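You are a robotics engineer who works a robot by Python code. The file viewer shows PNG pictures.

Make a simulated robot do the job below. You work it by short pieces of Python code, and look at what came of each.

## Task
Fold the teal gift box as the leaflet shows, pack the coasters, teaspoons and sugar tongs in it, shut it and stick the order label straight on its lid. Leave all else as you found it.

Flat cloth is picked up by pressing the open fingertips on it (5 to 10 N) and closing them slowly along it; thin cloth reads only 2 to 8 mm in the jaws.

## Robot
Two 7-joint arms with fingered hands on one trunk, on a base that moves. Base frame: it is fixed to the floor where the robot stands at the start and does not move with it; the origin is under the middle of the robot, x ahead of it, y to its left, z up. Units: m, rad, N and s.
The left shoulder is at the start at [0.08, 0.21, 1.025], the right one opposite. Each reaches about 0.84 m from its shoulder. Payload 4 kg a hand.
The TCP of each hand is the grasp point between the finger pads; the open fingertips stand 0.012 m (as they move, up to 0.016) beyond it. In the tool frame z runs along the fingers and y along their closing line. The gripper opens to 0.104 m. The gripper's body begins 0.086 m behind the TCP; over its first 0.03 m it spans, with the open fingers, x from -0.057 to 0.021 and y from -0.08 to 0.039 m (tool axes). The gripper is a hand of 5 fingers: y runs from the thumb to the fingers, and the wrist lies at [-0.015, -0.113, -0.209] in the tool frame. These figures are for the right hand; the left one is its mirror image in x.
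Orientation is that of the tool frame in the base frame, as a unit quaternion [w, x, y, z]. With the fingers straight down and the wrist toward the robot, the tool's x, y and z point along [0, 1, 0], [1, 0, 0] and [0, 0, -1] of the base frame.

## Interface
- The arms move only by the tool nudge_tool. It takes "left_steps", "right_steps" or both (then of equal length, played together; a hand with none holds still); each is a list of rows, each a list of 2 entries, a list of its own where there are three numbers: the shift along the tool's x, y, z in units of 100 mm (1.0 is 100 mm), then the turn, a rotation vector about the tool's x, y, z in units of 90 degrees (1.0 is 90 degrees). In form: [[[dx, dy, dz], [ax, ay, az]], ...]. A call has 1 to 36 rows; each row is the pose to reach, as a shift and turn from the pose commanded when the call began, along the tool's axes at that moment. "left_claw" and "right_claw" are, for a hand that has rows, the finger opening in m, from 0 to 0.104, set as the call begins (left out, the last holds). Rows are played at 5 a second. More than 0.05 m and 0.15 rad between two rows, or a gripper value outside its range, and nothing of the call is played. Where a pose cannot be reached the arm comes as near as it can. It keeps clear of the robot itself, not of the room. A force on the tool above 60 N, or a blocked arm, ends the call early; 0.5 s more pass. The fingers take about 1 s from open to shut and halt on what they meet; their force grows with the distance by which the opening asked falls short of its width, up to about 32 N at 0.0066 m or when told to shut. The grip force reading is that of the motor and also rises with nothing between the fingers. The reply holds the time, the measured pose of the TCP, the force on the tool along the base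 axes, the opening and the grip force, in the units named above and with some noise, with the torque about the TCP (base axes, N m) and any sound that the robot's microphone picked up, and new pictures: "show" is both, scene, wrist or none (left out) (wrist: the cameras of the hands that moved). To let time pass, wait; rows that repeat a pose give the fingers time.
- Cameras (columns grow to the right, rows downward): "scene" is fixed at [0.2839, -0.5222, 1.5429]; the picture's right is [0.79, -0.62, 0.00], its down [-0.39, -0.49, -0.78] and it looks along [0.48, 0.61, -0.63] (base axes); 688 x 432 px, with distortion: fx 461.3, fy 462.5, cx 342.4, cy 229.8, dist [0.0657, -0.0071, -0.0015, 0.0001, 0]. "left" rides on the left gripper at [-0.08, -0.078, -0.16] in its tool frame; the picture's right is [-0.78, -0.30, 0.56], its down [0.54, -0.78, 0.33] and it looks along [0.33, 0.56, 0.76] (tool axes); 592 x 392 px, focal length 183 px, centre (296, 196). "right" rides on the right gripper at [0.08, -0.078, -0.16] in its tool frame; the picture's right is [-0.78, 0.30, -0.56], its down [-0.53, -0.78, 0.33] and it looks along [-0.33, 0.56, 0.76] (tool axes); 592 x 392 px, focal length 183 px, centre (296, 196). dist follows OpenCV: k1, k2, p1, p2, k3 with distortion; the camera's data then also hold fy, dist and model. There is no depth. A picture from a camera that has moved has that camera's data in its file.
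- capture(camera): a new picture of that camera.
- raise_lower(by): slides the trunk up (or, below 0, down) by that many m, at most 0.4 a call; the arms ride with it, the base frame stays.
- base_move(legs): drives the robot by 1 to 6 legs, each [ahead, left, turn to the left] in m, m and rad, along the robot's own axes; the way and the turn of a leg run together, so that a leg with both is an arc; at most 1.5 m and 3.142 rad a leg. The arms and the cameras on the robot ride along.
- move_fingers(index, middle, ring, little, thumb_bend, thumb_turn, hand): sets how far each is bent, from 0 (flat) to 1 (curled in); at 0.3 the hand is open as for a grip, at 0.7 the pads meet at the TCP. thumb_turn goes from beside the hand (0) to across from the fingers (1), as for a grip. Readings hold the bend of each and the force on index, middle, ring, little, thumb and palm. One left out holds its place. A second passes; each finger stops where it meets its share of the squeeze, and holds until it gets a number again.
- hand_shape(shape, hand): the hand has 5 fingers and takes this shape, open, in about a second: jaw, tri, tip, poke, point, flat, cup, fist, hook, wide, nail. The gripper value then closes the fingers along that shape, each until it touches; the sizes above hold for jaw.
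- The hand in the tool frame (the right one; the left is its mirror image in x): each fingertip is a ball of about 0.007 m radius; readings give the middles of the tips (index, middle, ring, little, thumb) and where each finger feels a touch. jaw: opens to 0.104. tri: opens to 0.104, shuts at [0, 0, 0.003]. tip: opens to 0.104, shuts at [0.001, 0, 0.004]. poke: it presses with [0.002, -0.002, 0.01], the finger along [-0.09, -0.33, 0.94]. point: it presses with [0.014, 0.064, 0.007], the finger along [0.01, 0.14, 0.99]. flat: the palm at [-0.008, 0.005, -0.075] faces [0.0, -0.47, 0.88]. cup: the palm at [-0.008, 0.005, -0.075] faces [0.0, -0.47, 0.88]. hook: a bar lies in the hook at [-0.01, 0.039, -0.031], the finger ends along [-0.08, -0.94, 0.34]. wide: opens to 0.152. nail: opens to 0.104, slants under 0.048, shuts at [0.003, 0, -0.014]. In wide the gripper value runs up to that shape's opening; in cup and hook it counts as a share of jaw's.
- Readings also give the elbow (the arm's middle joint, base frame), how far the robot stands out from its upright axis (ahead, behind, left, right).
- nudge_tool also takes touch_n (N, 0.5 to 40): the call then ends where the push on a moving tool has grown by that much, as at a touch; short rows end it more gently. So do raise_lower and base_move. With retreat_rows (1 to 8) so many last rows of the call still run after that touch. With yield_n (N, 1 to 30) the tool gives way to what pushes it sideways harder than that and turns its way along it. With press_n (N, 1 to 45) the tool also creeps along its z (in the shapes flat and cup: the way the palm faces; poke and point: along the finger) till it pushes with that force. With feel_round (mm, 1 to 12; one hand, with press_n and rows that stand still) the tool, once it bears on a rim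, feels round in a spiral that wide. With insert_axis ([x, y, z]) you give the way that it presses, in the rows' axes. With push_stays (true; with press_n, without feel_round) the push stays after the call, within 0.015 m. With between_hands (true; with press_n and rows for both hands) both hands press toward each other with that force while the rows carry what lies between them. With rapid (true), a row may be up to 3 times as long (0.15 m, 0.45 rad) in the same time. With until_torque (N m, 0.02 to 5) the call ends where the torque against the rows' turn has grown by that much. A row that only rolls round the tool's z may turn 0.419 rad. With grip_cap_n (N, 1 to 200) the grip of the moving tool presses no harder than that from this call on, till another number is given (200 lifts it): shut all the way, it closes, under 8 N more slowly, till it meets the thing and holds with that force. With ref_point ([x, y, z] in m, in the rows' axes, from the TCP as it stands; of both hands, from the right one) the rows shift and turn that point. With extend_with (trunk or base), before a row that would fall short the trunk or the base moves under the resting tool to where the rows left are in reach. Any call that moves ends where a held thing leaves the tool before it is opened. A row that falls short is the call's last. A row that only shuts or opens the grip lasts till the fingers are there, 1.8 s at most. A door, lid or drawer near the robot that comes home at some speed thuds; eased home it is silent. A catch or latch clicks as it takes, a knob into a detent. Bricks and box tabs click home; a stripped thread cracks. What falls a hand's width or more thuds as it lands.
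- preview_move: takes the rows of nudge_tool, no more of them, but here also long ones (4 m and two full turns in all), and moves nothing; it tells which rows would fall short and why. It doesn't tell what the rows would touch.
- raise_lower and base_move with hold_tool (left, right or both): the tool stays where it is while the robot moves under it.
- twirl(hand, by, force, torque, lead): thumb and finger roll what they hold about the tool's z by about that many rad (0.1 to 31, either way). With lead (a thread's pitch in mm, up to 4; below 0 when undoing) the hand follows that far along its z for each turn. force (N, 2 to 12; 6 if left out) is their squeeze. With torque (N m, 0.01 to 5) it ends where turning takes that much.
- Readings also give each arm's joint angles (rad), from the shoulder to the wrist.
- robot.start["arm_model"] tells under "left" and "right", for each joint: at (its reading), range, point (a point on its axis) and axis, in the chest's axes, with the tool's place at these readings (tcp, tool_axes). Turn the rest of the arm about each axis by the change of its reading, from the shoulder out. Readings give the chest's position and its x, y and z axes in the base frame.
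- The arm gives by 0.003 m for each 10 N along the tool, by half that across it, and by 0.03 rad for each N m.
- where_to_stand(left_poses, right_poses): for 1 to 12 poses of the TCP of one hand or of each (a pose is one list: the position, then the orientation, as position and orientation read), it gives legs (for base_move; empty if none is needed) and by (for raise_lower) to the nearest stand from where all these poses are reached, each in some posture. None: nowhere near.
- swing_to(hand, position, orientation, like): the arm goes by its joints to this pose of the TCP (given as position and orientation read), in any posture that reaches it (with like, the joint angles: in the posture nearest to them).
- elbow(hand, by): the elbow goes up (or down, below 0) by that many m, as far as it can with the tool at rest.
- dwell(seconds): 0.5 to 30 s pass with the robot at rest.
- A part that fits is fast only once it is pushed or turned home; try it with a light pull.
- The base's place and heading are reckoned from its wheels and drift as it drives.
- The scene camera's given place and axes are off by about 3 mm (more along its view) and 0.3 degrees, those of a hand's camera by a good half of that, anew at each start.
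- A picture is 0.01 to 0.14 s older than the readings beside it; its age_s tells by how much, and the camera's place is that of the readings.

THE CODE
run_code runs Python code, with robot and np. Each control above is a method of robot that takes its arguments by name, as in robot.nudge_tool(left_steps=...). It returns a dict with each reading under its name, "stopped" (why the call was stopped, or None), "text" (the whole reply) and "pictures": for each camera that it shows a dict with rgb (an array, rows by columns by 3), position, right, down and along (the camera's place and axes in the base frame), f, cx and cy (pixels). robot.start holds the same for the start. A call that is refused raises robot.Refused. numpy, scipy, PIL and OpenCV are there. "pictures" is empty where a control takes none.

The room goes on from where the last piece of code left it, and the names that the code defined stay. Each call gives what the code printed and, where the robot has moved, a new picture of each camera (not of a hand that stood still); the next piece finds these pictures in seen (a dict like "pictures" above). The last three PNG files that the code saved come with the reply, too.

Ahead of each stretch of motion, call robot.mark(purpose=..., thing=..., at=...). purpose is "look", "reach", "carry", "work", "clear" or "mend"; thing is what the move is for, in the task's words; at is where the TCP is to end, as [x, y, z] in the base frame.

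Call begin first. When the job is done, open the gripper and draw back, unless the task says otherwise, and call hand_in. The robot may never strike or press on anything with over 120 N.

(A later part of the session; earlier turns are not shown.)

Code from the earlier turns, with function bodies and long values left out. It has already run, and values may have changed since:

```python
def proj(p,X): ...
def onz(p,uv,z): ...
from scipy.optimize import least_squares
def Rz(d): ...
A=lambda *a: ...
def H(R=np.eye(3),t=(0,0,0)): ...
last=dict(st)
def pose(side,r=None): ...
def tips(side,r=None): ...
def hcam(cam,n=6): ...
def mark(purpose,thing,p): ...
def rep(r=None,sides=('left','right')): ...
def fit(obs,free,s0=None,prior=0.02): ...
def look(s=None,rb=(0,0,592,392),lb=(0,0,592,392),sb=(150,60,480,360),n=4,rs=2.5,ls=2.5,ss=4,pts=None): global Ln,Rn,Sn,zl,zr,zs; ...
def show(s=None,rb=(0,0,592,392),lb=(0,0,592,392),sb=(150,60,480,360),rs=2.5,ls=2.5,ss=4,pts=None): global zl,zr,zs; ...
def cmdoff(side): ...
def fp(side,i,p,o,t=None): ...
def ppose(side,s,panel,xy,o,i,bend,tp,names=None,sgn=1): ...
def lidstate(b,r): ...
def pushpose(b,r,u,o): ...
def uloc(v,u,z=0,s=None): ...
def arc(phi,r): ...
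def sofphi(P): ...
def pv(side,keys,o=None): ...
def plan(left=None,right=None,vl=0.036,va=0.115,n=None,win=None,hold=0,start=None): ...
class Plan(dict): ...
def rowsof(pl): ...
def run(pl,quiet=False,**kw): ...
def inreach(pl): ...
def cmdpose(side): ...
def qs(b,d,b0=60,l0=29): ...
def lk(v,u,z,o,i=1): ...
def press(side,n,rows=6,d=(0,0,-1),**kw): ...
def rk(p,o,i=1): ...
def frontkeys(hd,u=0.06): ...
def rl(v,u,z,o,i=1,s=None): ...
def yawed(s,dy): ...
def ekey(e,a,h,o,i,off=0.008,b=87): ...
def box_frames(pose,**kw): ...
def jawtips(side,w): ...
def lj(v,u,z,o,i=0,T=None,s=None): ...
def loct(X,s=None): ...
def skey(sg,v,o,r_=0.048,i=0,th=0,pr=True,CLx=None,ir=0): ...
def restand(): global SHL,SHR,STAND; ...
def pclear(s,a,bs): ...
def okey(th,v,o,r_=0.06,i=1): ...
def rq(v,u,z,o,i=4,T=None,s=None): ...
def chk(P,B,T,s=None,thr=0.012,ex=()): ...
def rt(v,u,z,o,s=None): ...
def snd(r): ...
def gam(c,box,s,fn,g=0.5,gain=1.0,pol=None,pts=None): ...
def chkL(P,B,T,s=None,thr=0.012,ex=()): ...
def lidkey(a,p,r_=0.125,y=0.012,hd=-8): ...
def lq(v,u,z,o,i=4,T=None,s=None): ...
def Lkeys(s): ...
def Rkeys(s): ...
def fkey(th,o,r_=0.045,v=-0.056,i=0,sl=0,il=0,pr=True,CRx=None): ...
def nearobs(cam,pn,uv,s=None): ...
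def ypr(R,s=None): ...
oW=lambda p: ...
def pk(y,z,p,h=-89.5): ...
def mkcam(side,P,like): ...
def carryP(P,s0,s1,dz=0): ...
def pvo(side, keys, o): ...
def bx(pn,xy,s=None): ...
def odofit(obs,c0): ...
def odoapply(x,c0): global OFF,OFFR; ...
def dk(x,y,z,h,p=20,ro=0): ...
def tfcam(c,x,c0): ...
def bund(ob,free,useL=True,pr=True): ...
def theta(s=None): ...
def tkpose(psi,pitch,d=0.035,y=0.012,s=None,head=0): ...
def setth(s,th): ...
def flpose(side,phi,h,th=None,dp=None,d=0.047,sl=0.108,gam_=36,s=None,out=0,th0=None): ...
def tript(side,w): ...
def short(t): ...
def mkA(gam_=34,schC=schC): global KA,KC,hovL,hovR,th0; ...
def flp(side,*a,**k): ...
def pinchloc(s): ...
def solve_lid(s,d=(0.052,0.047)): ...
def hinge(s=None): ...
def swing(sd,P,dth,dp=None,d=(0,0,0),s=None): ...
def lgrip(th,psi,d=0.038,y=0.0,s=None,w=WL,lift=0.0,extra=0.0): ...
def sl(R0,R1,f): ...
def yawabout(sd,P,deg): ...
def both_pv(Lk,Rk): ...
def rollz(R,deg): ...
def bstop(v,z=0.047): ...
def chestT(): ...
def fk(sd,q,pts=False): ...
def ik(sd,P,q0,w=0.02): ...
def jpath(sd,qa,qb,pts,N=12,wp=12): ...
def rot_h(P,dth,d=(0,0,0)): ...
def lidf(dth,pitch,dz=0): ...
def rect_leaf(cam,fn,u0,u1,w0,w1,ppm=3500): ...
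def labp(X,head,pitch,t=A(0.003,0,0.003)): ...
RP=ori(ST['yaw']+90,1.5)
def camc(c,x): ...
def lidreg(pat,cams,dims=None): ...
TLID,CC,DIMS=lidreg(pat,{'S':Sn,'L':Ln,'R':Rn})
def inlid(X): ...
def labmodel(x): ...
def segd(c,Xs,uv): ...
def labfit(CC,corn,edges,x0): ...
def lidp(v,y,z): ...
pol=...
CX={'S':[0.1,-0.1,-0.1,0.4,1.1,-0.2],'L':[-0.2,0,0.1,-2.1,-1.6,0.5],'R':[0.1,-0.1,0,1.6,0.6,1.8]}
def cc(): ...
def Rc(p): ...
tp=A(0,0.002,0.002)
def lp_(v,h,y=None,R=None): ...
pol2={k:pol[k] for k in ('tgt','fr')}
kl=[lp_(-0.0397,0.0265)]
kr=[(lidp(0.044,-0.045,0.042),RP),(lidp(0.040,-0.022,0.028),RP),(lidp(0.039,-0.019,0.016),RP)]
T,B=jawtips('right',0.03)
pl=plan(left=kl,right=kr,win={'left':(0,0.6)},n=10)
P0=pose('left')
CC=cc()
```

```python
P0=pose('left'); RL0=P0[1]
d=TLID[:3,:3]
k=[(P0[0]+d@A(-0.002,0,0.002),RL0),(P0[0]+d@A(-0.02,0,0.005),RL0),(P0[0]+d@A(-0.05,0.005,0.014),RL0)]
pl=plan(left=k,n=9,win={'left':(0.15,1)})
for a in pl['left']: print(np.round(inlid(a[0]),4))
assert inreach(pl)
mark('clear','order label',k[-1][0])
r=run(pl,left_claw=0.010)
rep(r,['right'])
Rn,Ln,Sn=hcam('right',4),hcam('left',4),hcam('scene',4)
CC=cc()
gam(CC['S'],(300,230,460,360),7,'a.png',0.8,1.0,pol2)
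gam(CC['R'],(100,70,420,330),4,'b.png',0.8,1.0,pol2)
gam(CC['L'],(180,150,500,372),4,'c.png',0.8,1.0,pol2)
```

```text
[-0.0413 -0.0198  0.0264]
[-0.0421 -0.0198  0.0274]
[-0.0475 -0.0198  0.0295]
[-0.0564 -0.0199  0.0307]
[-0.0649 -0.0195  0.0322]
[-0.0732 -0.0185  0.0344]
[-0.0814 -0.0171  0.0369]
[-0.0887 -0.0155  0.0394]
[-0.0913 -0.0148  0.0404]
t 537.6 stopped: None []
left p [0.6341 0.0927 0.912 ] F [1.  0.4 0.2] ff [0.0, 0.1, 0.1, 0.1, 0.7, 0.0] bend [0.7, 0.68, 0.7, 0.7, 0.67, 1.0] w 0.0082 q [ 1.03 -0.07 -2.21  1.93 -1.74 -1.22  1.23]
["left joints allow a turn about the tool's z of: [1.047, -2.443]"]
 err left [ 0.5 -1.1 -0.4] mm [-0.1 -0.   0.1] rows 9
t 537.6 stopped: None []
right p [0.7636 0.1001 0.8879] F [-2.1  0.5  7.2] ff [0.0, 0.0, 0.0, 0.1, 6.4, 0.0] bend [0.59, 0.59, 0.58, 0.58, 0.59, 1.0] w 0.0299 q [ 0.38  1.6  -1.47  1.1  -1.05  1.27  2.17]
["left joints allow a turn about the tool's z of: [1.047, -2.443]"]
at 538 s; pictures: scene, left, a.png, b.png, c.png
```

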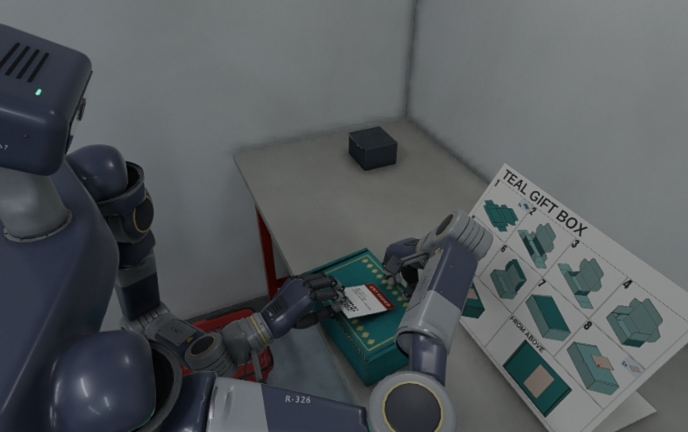

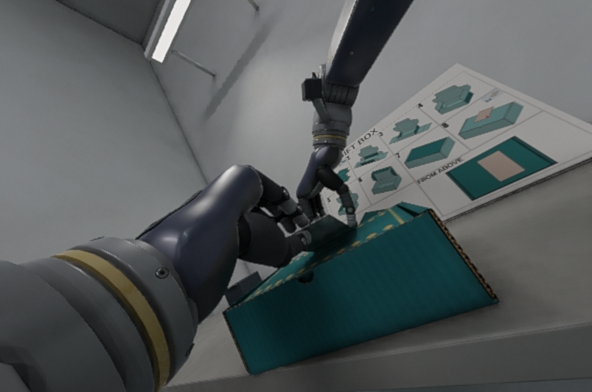

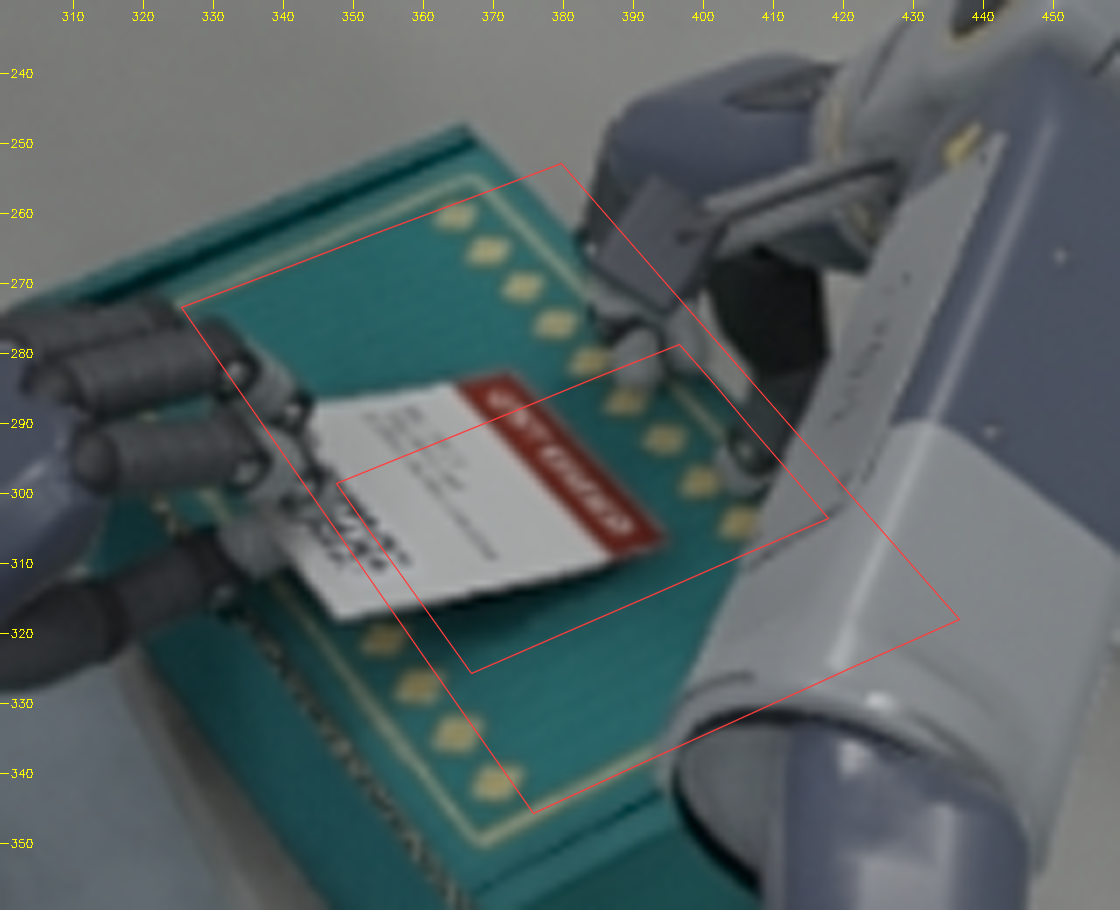

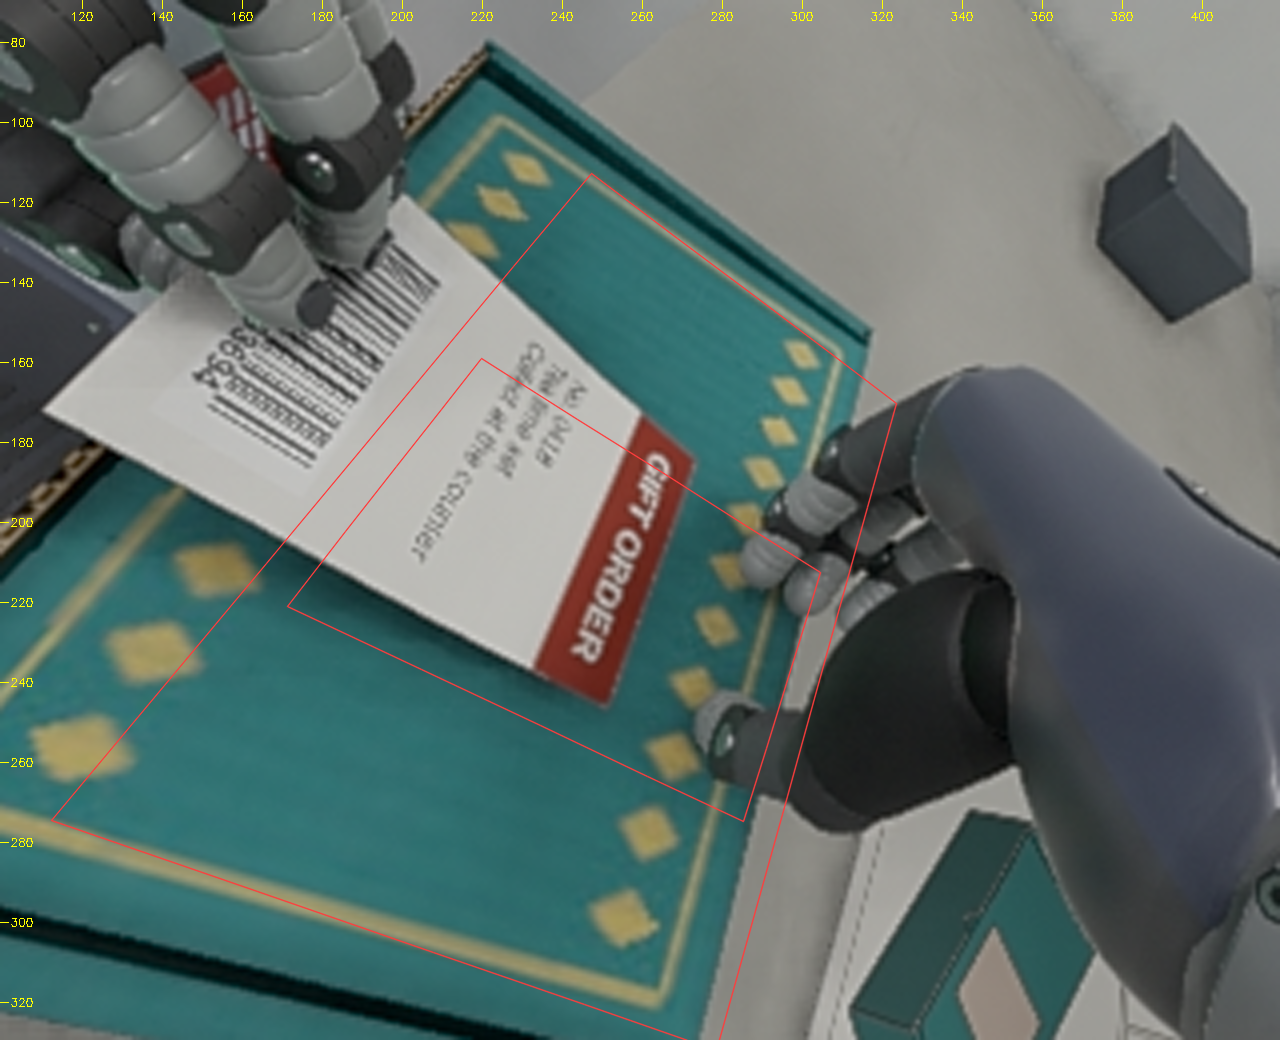

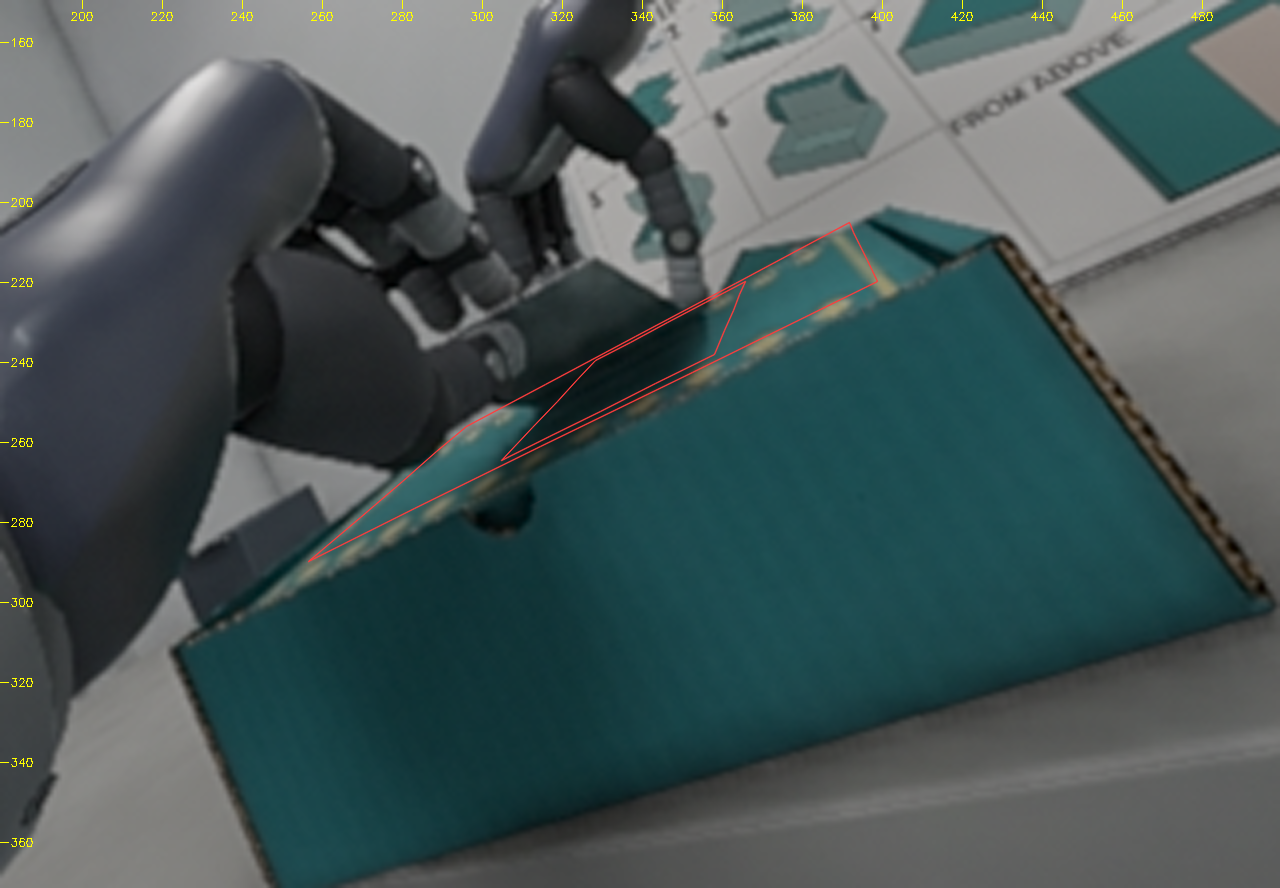

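```python
print(last['text'])
gam(CC['L'],(250,180,370,280),10,'a.png',0.55,1.0,None)
gam(CC['R'],(90,60,290,260),6,'b.png',0.8,1.0,None)
gam(CC['S'],(300,255,410,335),10,'c.png',0.7,1.0,None)
```

```text
time: 537.6
left_position: [0.6408, -0.0652, 0.912]
left_orientation: [0.409, 0.624, 0.558, 0.363]
left_ft_force: [1.1, 0.1, 0.2]
left_moment: [0.0, 0.0, 0.0]
left_grip_width: 0.0082
left_grip_force: 0.1
left_shape: wide
left_bend: [0.7, 0.68, 0.7, 0.7, 0.67, 1.0]
left_finger forces: [0.0, 0.1, 0.1, 0.1, 0.7, 0.0]
left_fingertips: [[-0.0049, 0.0084, 0.0028], [0.0105, 0.01, 0.0024], [0.0271, 0.0078, -0.0017], [0.0417, 0.01, -0.0118], [0.0003, -0.0081, 0.0017]]
left_touch: [-, -, -, -, [-0.0011, -0.0013, 0.0016]]
left_joint angles: [1.03, -0.068, -2.21, 1.934, -1.742, -1.222, 1.225]
left_elbow: [0.36, 0.2431, 0.757]
right_position: [0.7686, -0.0877, 0.8879]
right_orientation: [-0.001, 0.087, 0.996, 0.011]
right_ft_force: [-1.9, 1.0, 7.2]
right_still pressing with: 7
right_moment: [-0.13, 0.05, -0.05]
right_grip_width: 0.0299
right_grip_force: 0.1
right_shape: wide
right_bend: [0.59, 0.59, 0.58, 0.58, 0.59, 1.0]
right_finger forces: [0.0, 0.0, 0.0, 0.1, 6.4, 0.0]
right_fingertips: [[0.006, 0.0223, 0.0038], [-0.0112, 0.0219, 0.0039], [-0.0271, 0.0229, -0.0002], [-0.0424, 0.0244, -0.0119], [0.0002, -0.0231, 0.0029]]
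right_touch: [-, -, -, -, [0.0039, -0.0258, 0.0121]]
right_joint angles: [0.377, 1.602, -1.473, 1.101, -1.049, 1.272, 2.175]
right_elbow: [0.5051, -0.3601, 1.0655]
left joints allow a turn about the tool's z of: [1.047, -2.443]
trunk travel left (down, up): [-0.433, 0.407]
robot x, y, heading: [0.2444, 0.0527, -0.246]
stands out: [0.614, 0.27, 0.298, 0.407]
chest position: [0.2482, 0.0512, 1.0573]
chest axes: [[0.9706, -0.2407, -0.0012], [0.2407, 0.9706, 0.0003], [0.0011, -0.0006, 1.0]]
at 538 s; pictures: a.png, b.png, c.png
```

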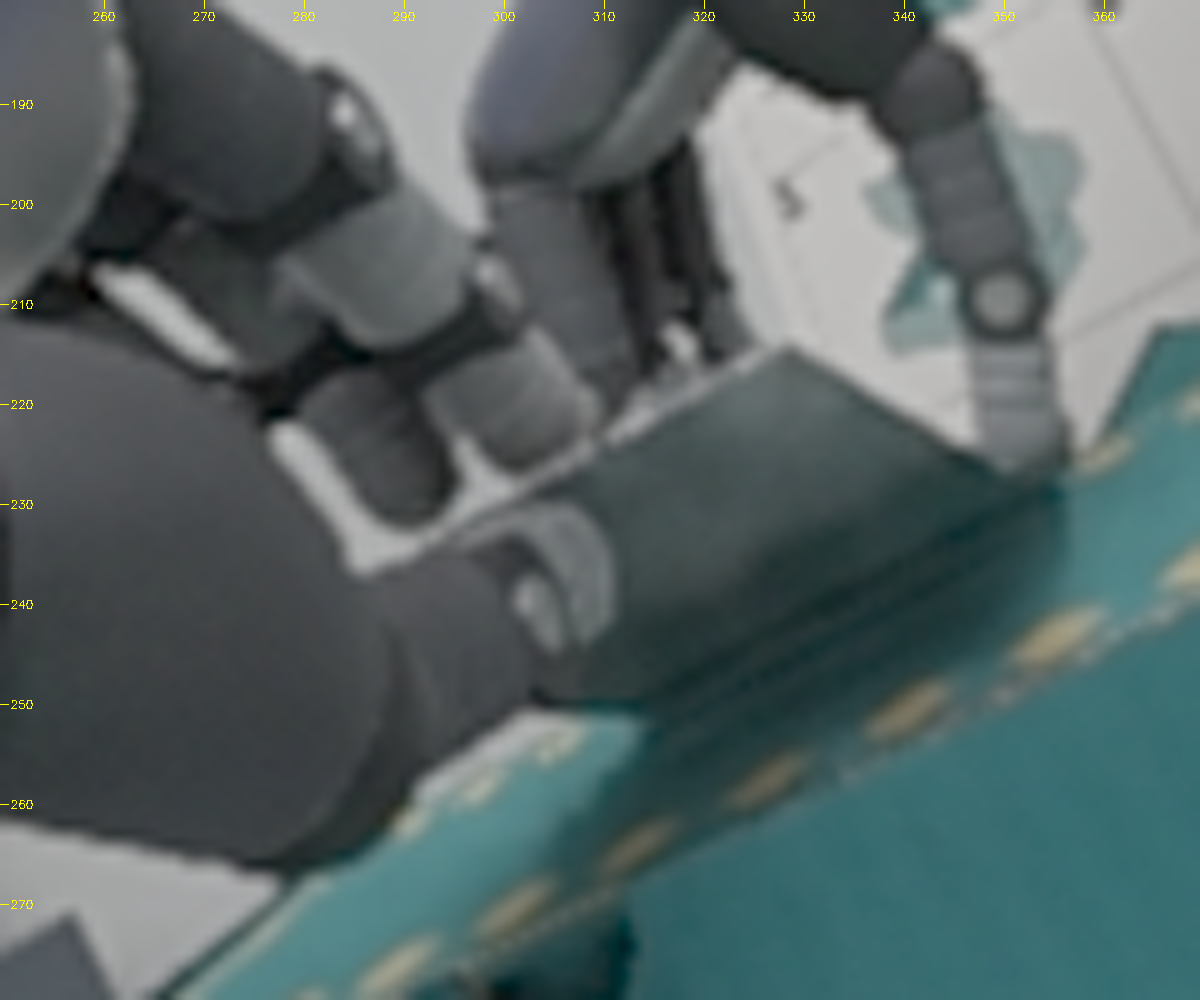

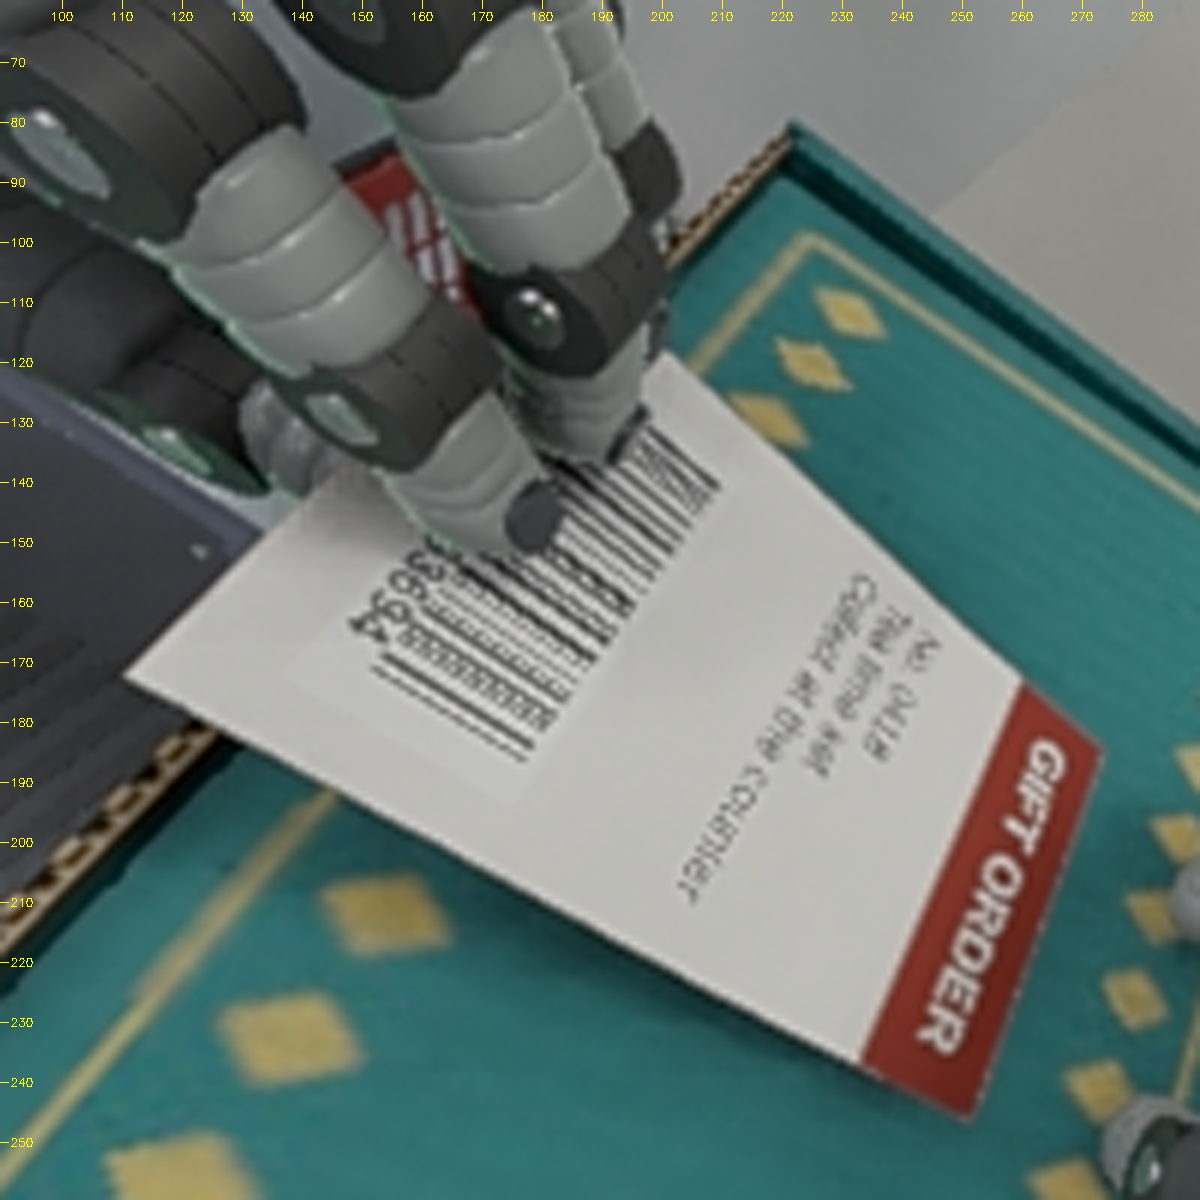

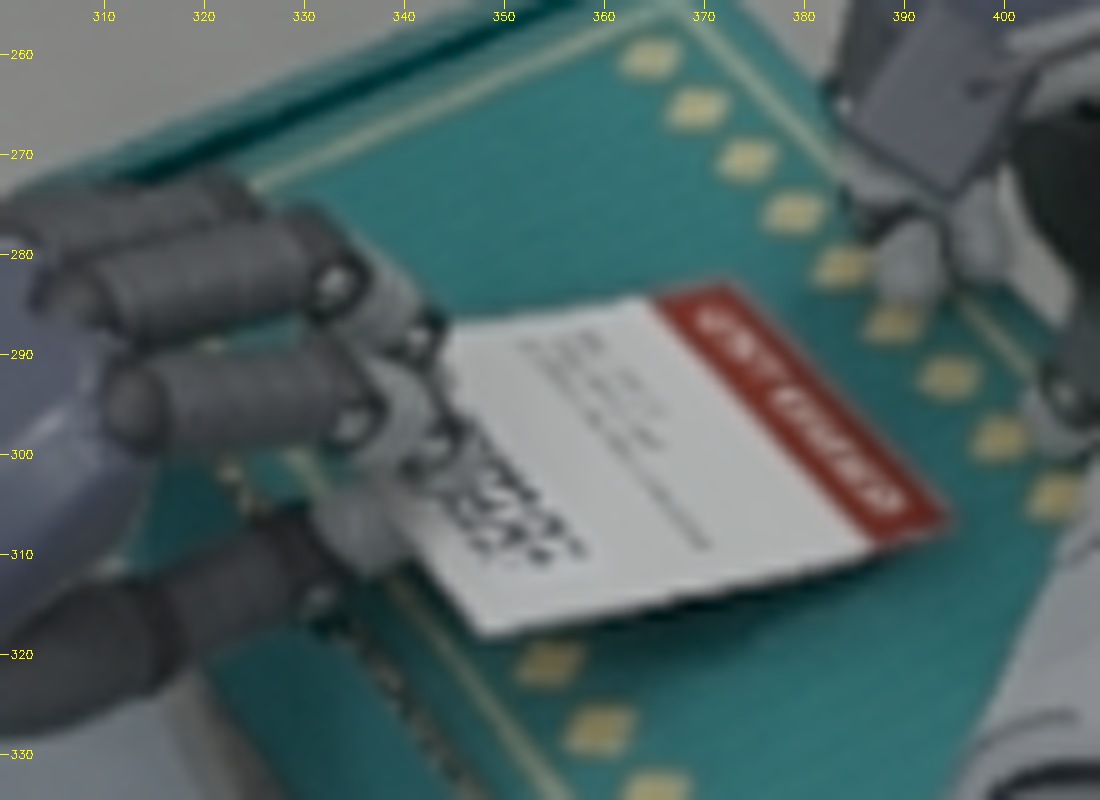

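```python
import types
fs=[k for k,v in globals().items() if isinstance(v,types.FunctionType)]
print(fs[-40:])
print(np.round([inlid(p) for p in pol['fr']],4)); print(np.round([inlid(p) for p in pol['tgt']],4))
print(CX)
```

```text
['carryP', 'pvo', 'bx', 'odofit', 'odoapply', 'dk', 'tfcam', 'bund', 'theta', 'tkpose', 'setth', 'flpose', 'tript', 'short', 'mkA', 'flp', 'pinchloc', 'solve_lid', 'hinge', 'swing', 'lgrip', 'yawabout', 'both_pv', 'rollz', 'bstop', 'chestT', 'jpath', 'rot_h', 'lidf', 'rect_leaf', 'labp', 'camc', 'lidreg', 'inlid', 'labmodel', 'segd', 'labfit', 'lidp', 'cc', 'lp_']
[[ 0.0656  0.1022  0.    ]
 [ 0.0656 -0.1022  0.    ]
 [-0.0656 -0.1022 -0.    ]
 [-0.0656  0.1022 -0.    ]]
[[ 0.0555  0.0188  0.    ]
 [ 0.0555 -0.0568  0.    ]
 [-0.0575 -0.0568 -0.    ]
 [-0.0575  0.0188 -0.    ]]
{'S': [0.1, -0.1, -0.1, 0.4, 1.1, -0.2], 'L': [-0.2, 0, 0.1, -2.1, -1.6, 0.5], 'R': [0.1, -0.1, 0, 1.6, 0.6, 1.8]}
at 538 s; pictures: none, as the robot has not moved
```

```python
from scipy import ndimage as ndi
def blobs(c,box,amin,amax):
    im=np.asarray(c['rgb'],float); m=(im[...,0]-im[...,2]>18)&(im[...,1]-im[...,2]>18)
    M=np.zeros_like(m); M[box[1]:box[3],box[0]:box[2]]=True; m&=M
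    lb,n=ndi.label(m); out=[]
    for i in range(1,n+1):
        yy,xx=np.nonzero(lb==i)
        if amin<=len(xx)<=amax and np.ptp(xx)<30 and np.ptp(yy)<30: out.append((xx.mean(),yy.mean(),len(xx)))
    return np.array(out)
for n,box,a in (('R',(100,80,320,330),(15,400)),('S',(330,250,420,352),(5,60))):
    b=blobs(CC[n],box,*a); X=onz(CC[n],b[:,:2],TLID[2,3])
    print(n); print(np.c_[np.round(b,1),np.round([inlid(x) for x in X],4)])
```

```text
R
[[231.3    111.9     46.      -0.0794   0.0838   0.0021]
 [224.6    120.4     47.      -0.0784   0.066    0.0021]
 [217.3    129.5     59.      -0.0776   0.0487   0.0021]
 [300.1    158.2     29.       0.0238   0.0933  -0.0006]
 [297.1    167.4     32.       0.0247   0.0752  -0.0007]
 [294.2    177.4     33.       0.0262   0.0573  -0.0007]
 [290.7    187.9     41.       0.027    0.0395  -0.0007]
 [286.6    199.2     44.       0.0275   0.0218  -0.0007]
 [102.1    202.9     25.      -0.0991  -0.0661   0.0026]
 [153.7    211.9    165.      -0.0712  -0.0567   0.0019]
 [281.9    211.8     37.       0.0278   0.0035  -0.0007]
 [278.7    226.1     55.       0.0304  -0.0139  -0.0008]
 [137.8    232.6    217.      -0.0701  -0.0742   0.0019]
 [273.     241.3     61.       0.0306  -0.0319  -0.0008]
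 [119.5    256.8    253.      -0.0689  -0.0918   0.0018]
 [268.1    258.5     85.       0.0322  -0.0497  -0.0009]
 [262.     277.8    104.       0.0333  -0.0677  -0.0009]
 [272.     293.6     23.       0.0484  -0.0765  -0.0013]
 [255.5    299.2    126.       0.0347  -0.0856  -0.0009]]
S
[[364.8    260.4      5.       0.0259   0.0977  -0.0007]
 [369.3    265.4      7.       0.0266   0.0797  -0.0007]
 [374.     270.5      6.       0.0276   0.0619  -0.0007]
 [379.     275.7      7.       0.0289   0.0439  -0.0008]
 [384.1    281.1      8.       0.0302   0.0257  -0.0008]
 [388.8    286.6      5.       0.0304   0.0082  -0.0008]
 [400.     298.3      7.       0.0331  -0.0286  -0.0009]
 [405.3    304.1      9.       0.034   -0.046   -0.0009]
 [354.2    320.8      6.      -0.0732  -0.037    0.0019]
 [359.4    327.6     13.      -0.0723  -0.0553   0.0019]
 [364.8    334.4     14.      -0.0711  -0.0731   0.0019]
 [370.6    341.4     13.      -0.0696  -0.0913   0.0019]]
at 538 s; pictures: none, as the robot has not moved
```

```python
TL_old=TLID.copy()
DIA=np.array([(s*0.05242,0.08981-k*0.017962,0) for s in(1,-1) for k in range(11)])
def lidfit(CC,specs,x0):
    obs={n:blobs(CC[n],box,*a)[:,:2] for n,box,a in specs}
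    yaw0=np.degrees(np.arctan2(TL_old[1,0],TL_old[0,0])); Rp=Rz(-yaw0)@TL_old[:3,:3]
    def un(x): return H(Rz(x[2])@Rp,(x[0]*1e-3,x[1]*1e-3,TL_old[2,3]))
    x=np.array(x0,float)
    for it in range(3):
        T=un(x); m=[]
        for n,o in obs.items():
            P=DIA@T[:3,:3].T+T[:3,3]; X=onz(CC[n],o,T[2,3])
            for u,Xi in zip(o,X):
                dd=np.linalg.norm(P-Xi,axis=1); j=dd.argmin()
                if dd[j]<0.0065: m.append((n,j,u))
        def res(x,m=m):
            T=un(x); return np.concatenate([proj(CC[n],T[:3,:3]@DIA[j]+T[:3,3])[0]-u for n,j,u in m])
        x=least_squares(res,x,loss='soft_l1').x
    print('all',np.round(x,1),len(m),'rms',np.sqrt(np.mean(res(x)**2)).round(2))
    for n in obs:
        mm=[q for q in m if q[0]==n]
        if len(mm)>2: print(n,np.round(least_squares(lambda x:res(x,mm),x,loss='soft_l1').x,1),len(mm))
    return un(x)
c0=lidp(-0.022,0.001,0)
TLID=lidfit(CC,(('R',(100,80,320,330),(15,400)),('S',(330,250,420,352),(5,60))),[c0[0]*1e3,c0[1]*1e3,6.9])
def mkpol():
    return {'fr':np.array([lidp(a*0.0656,b*0.1022,0) for a,b in((1,1),(1,-1),(-1,-1),(-1,1))]),'tgt':np.array([lidp(v,y,0) for v,y in((0.0555,0.0188),(0.0555,-0.0568),(-0.0575,-0.0568),(-0.0575,0.0188))])}
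pol2=mkpol()
corn=[('R','NR',(110.5,172.3)),('R','FR',(251.5,246.2)),('R','FL',(273.6,184.6)),('R','NL',(200.5,118)),('S','FR',(394.8,306.7)),('S','FL',(372.3,282.6)),('S','NR',(348,318.3)),('L','NR',(328,214))]
edges=[('R','r',(170,203.5)),('R','r',(210,224.5)),('R','l',(230,146)),('S','r',(370,313.8)),('S','l',(355,285.8))]
xl=labfit(CC,corn,edges,np.array([-80,-18,40,-3,20,0,0,0.]))
P0=pose('left'); print('pinch',np.round(inlid(P0[0]+P0[1]@tp),4),'L tips',np.round([inlid(t) for t in tips('left')],4)); print('R tips',np.round([inlid(t) for t in tips('right')],4))
Lf,Rt,_=labmodel(xl); pol3=dict(pol2); pol3['lab']=np.r_[Lf,Rt[::-1]]
gam(CC['S'],(290,230,450,360),7,'a.png',0.8,1.0,pol3)
gam(CC['R'],(60,60,380,330),4,'b.png',0.8,1.0,pol3)
```

```text
all [701.9 113.7   7. ] 29 rms 0.77
R [701.8 113.4   7. ] 17
S [702.4 116.    7.1] 12
[-72.4 -13.3  34.1  -3.5  13.8  -5.7 -36.9  66.4] [  3.6  -0.5  -2.8   1.8   0.5   0.1 -12.4  -5.    0.6  -1.    1.7   0.4   0.7   0.3   1.4   0.2  -0.8   6.5  -0.7   1.8   1.9]
far centre [ 0.0261 -0.019   0.0141] near centre [-0.0724 -0.0133  0.0341] width axis: yaw -2.2 roll -5.6
pinch [-0.0661 -0.0126  0.0404] L tips [[-0.0627 -0.0175  0.0459]
 [-0.0623 -0.0021  0.0475]
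 [-0.0669  0.0145  0.0472]
 [-0.075   0.0292  0.0534]
 [-0.0707 -0.0123  0.0314]]
R tips [[ 0.0554  0.0016  0.0088]
 [ 0.0725  0.0001  0.0081]
 [ 0.0885 -0.      0.0118]
 [ 0.1042  0.0002  0.023 ]
 [ 0.0582 -0.0441  0.0086]]
at 538 s; pictures: a.png, b.png
```

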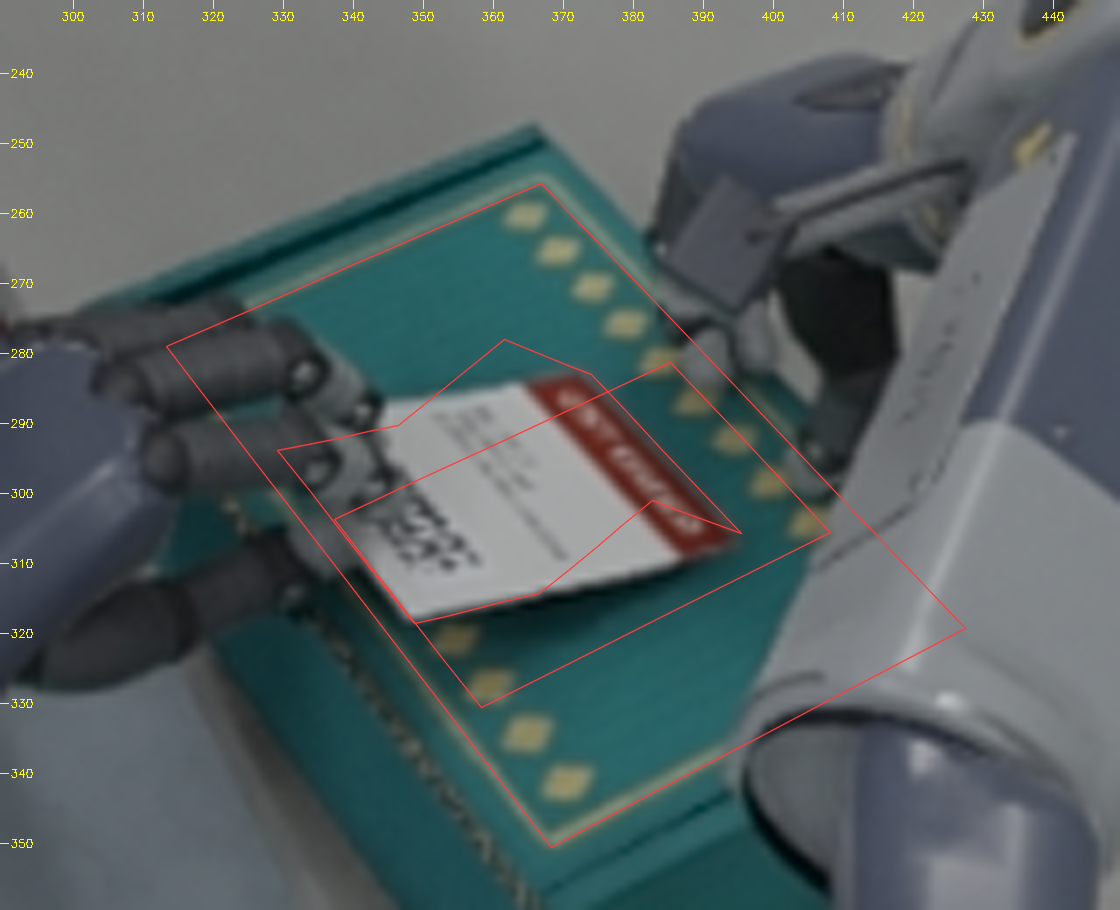

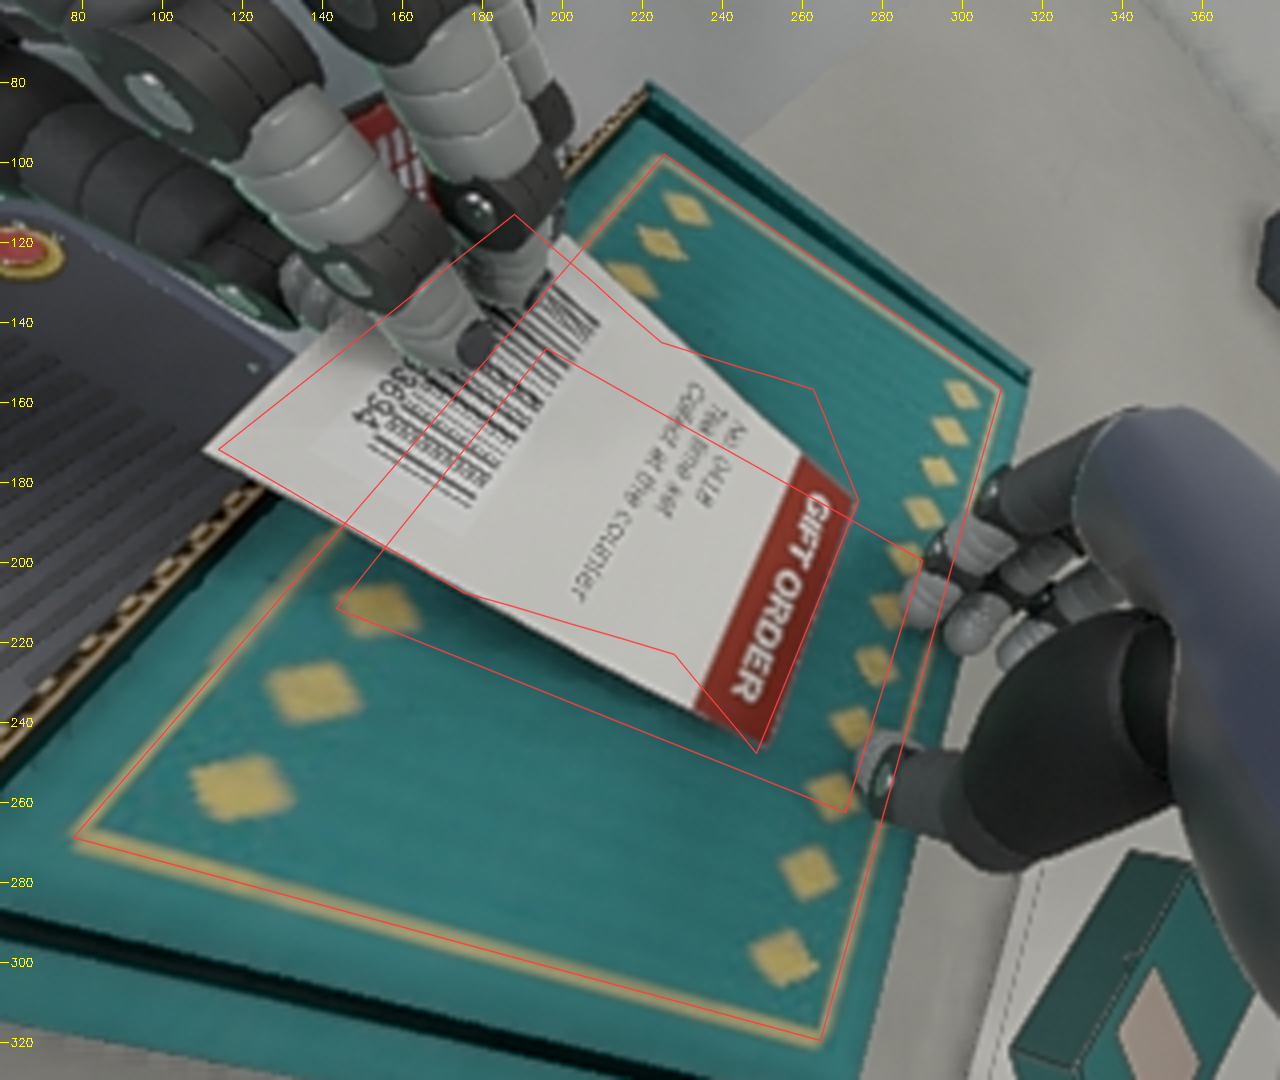

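```python
corn=[('R','NR',(110.5,172.3)),('R','FR',(251.5,246.2)),('R','FL',(273.6,184.6)),('S','FR',(394.8,306.7)),('S','FL',(372.3,282.6)),('S','NR',(348,318.3))]
edges=[('R','r',(150,193.3)),('R','r',(170,203.8)),('R','r',(210,224.8)),('R','r',(233,236.8)),('R','l',(230,145.5)),('R','l',(202,119)),('R','l',(260,173)),('R','n',(146,139.5)),('S','r',(370,313.8)),('S','l',(355,285.8)),('S','l',(345,287)),('S','n',(341.5,308.5))]
xl=labfit(CC,corn,edges,np.array([-78,-13,40,-3,20,0,0,0.]))
Lf,Rt,_=labmodel(xl); pol3=dict(pol2); pol3['lab']=np.r_[Lf,Rt[::-1]]
print(np.round([inlid(p) for p in Lf],4)); print(np.round([inlid(p) for p in Rt],4))
print('far corners if on the lid (R,S):',[np.round(inlid(onz(CC[n],A(*uv),lidp(0.03,0,0)[2])[0]),4) for n,k,uv in corn if k[0]=='F'])
gam(CC['S'],(290,230,450,360),7,'a.png',0.8,1.0,pol3)
gam(CC['R'],(60,60,380,330),4,'b.png',0.8,1.0,pol3)
gam(CC['L'],(250,180,410,300),7,'c.png',0.5,1.0,pol3)
```

```text
[-74.8 -14.9  40.2   1.7  20.8   0.8   1.4  -2.7] [ 0.4  0.2  0.1  0.2  0.3 -0.4  0.9  1.5  0.5  1.1  1.2  0.3  0.3  0.2 -0.  -0.   0.6 -0.   0.7  1.5 -0.2 -1.2 -1.5  0.4]
far centre [ 0.0308 -0.0117  0.0001] near centre [-0.0748 -0.0149  0.0402] width axis: yaw 1.5 roll 0.7
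[[-0.0758  0.0229  0.0407]
 [-0.0406  0.0239  0.0273]
 [-0.0057  0.025   0.0131]
 [ 0.0298  0.0261  0.0006]]
[[-0.0738 -0.0527  0.0398]
 [-0.0386 -0.0516  0.0264]
 [-0.0038 -0.0506  0.0122]
 [ 0.0317 -0.0495 -0.0004]]
far corners if on the lid (R,S): [array([ 0.0314, -0.0494, -0.    ]), array([0.0298, 0.0258, 0.    ]), array([ 0.0323, -0.0458, -0.0001]), array([ 0.0311,  0.0297, -0.    ])]
at 538 s; pictures: a.png, b.png, c.png
```

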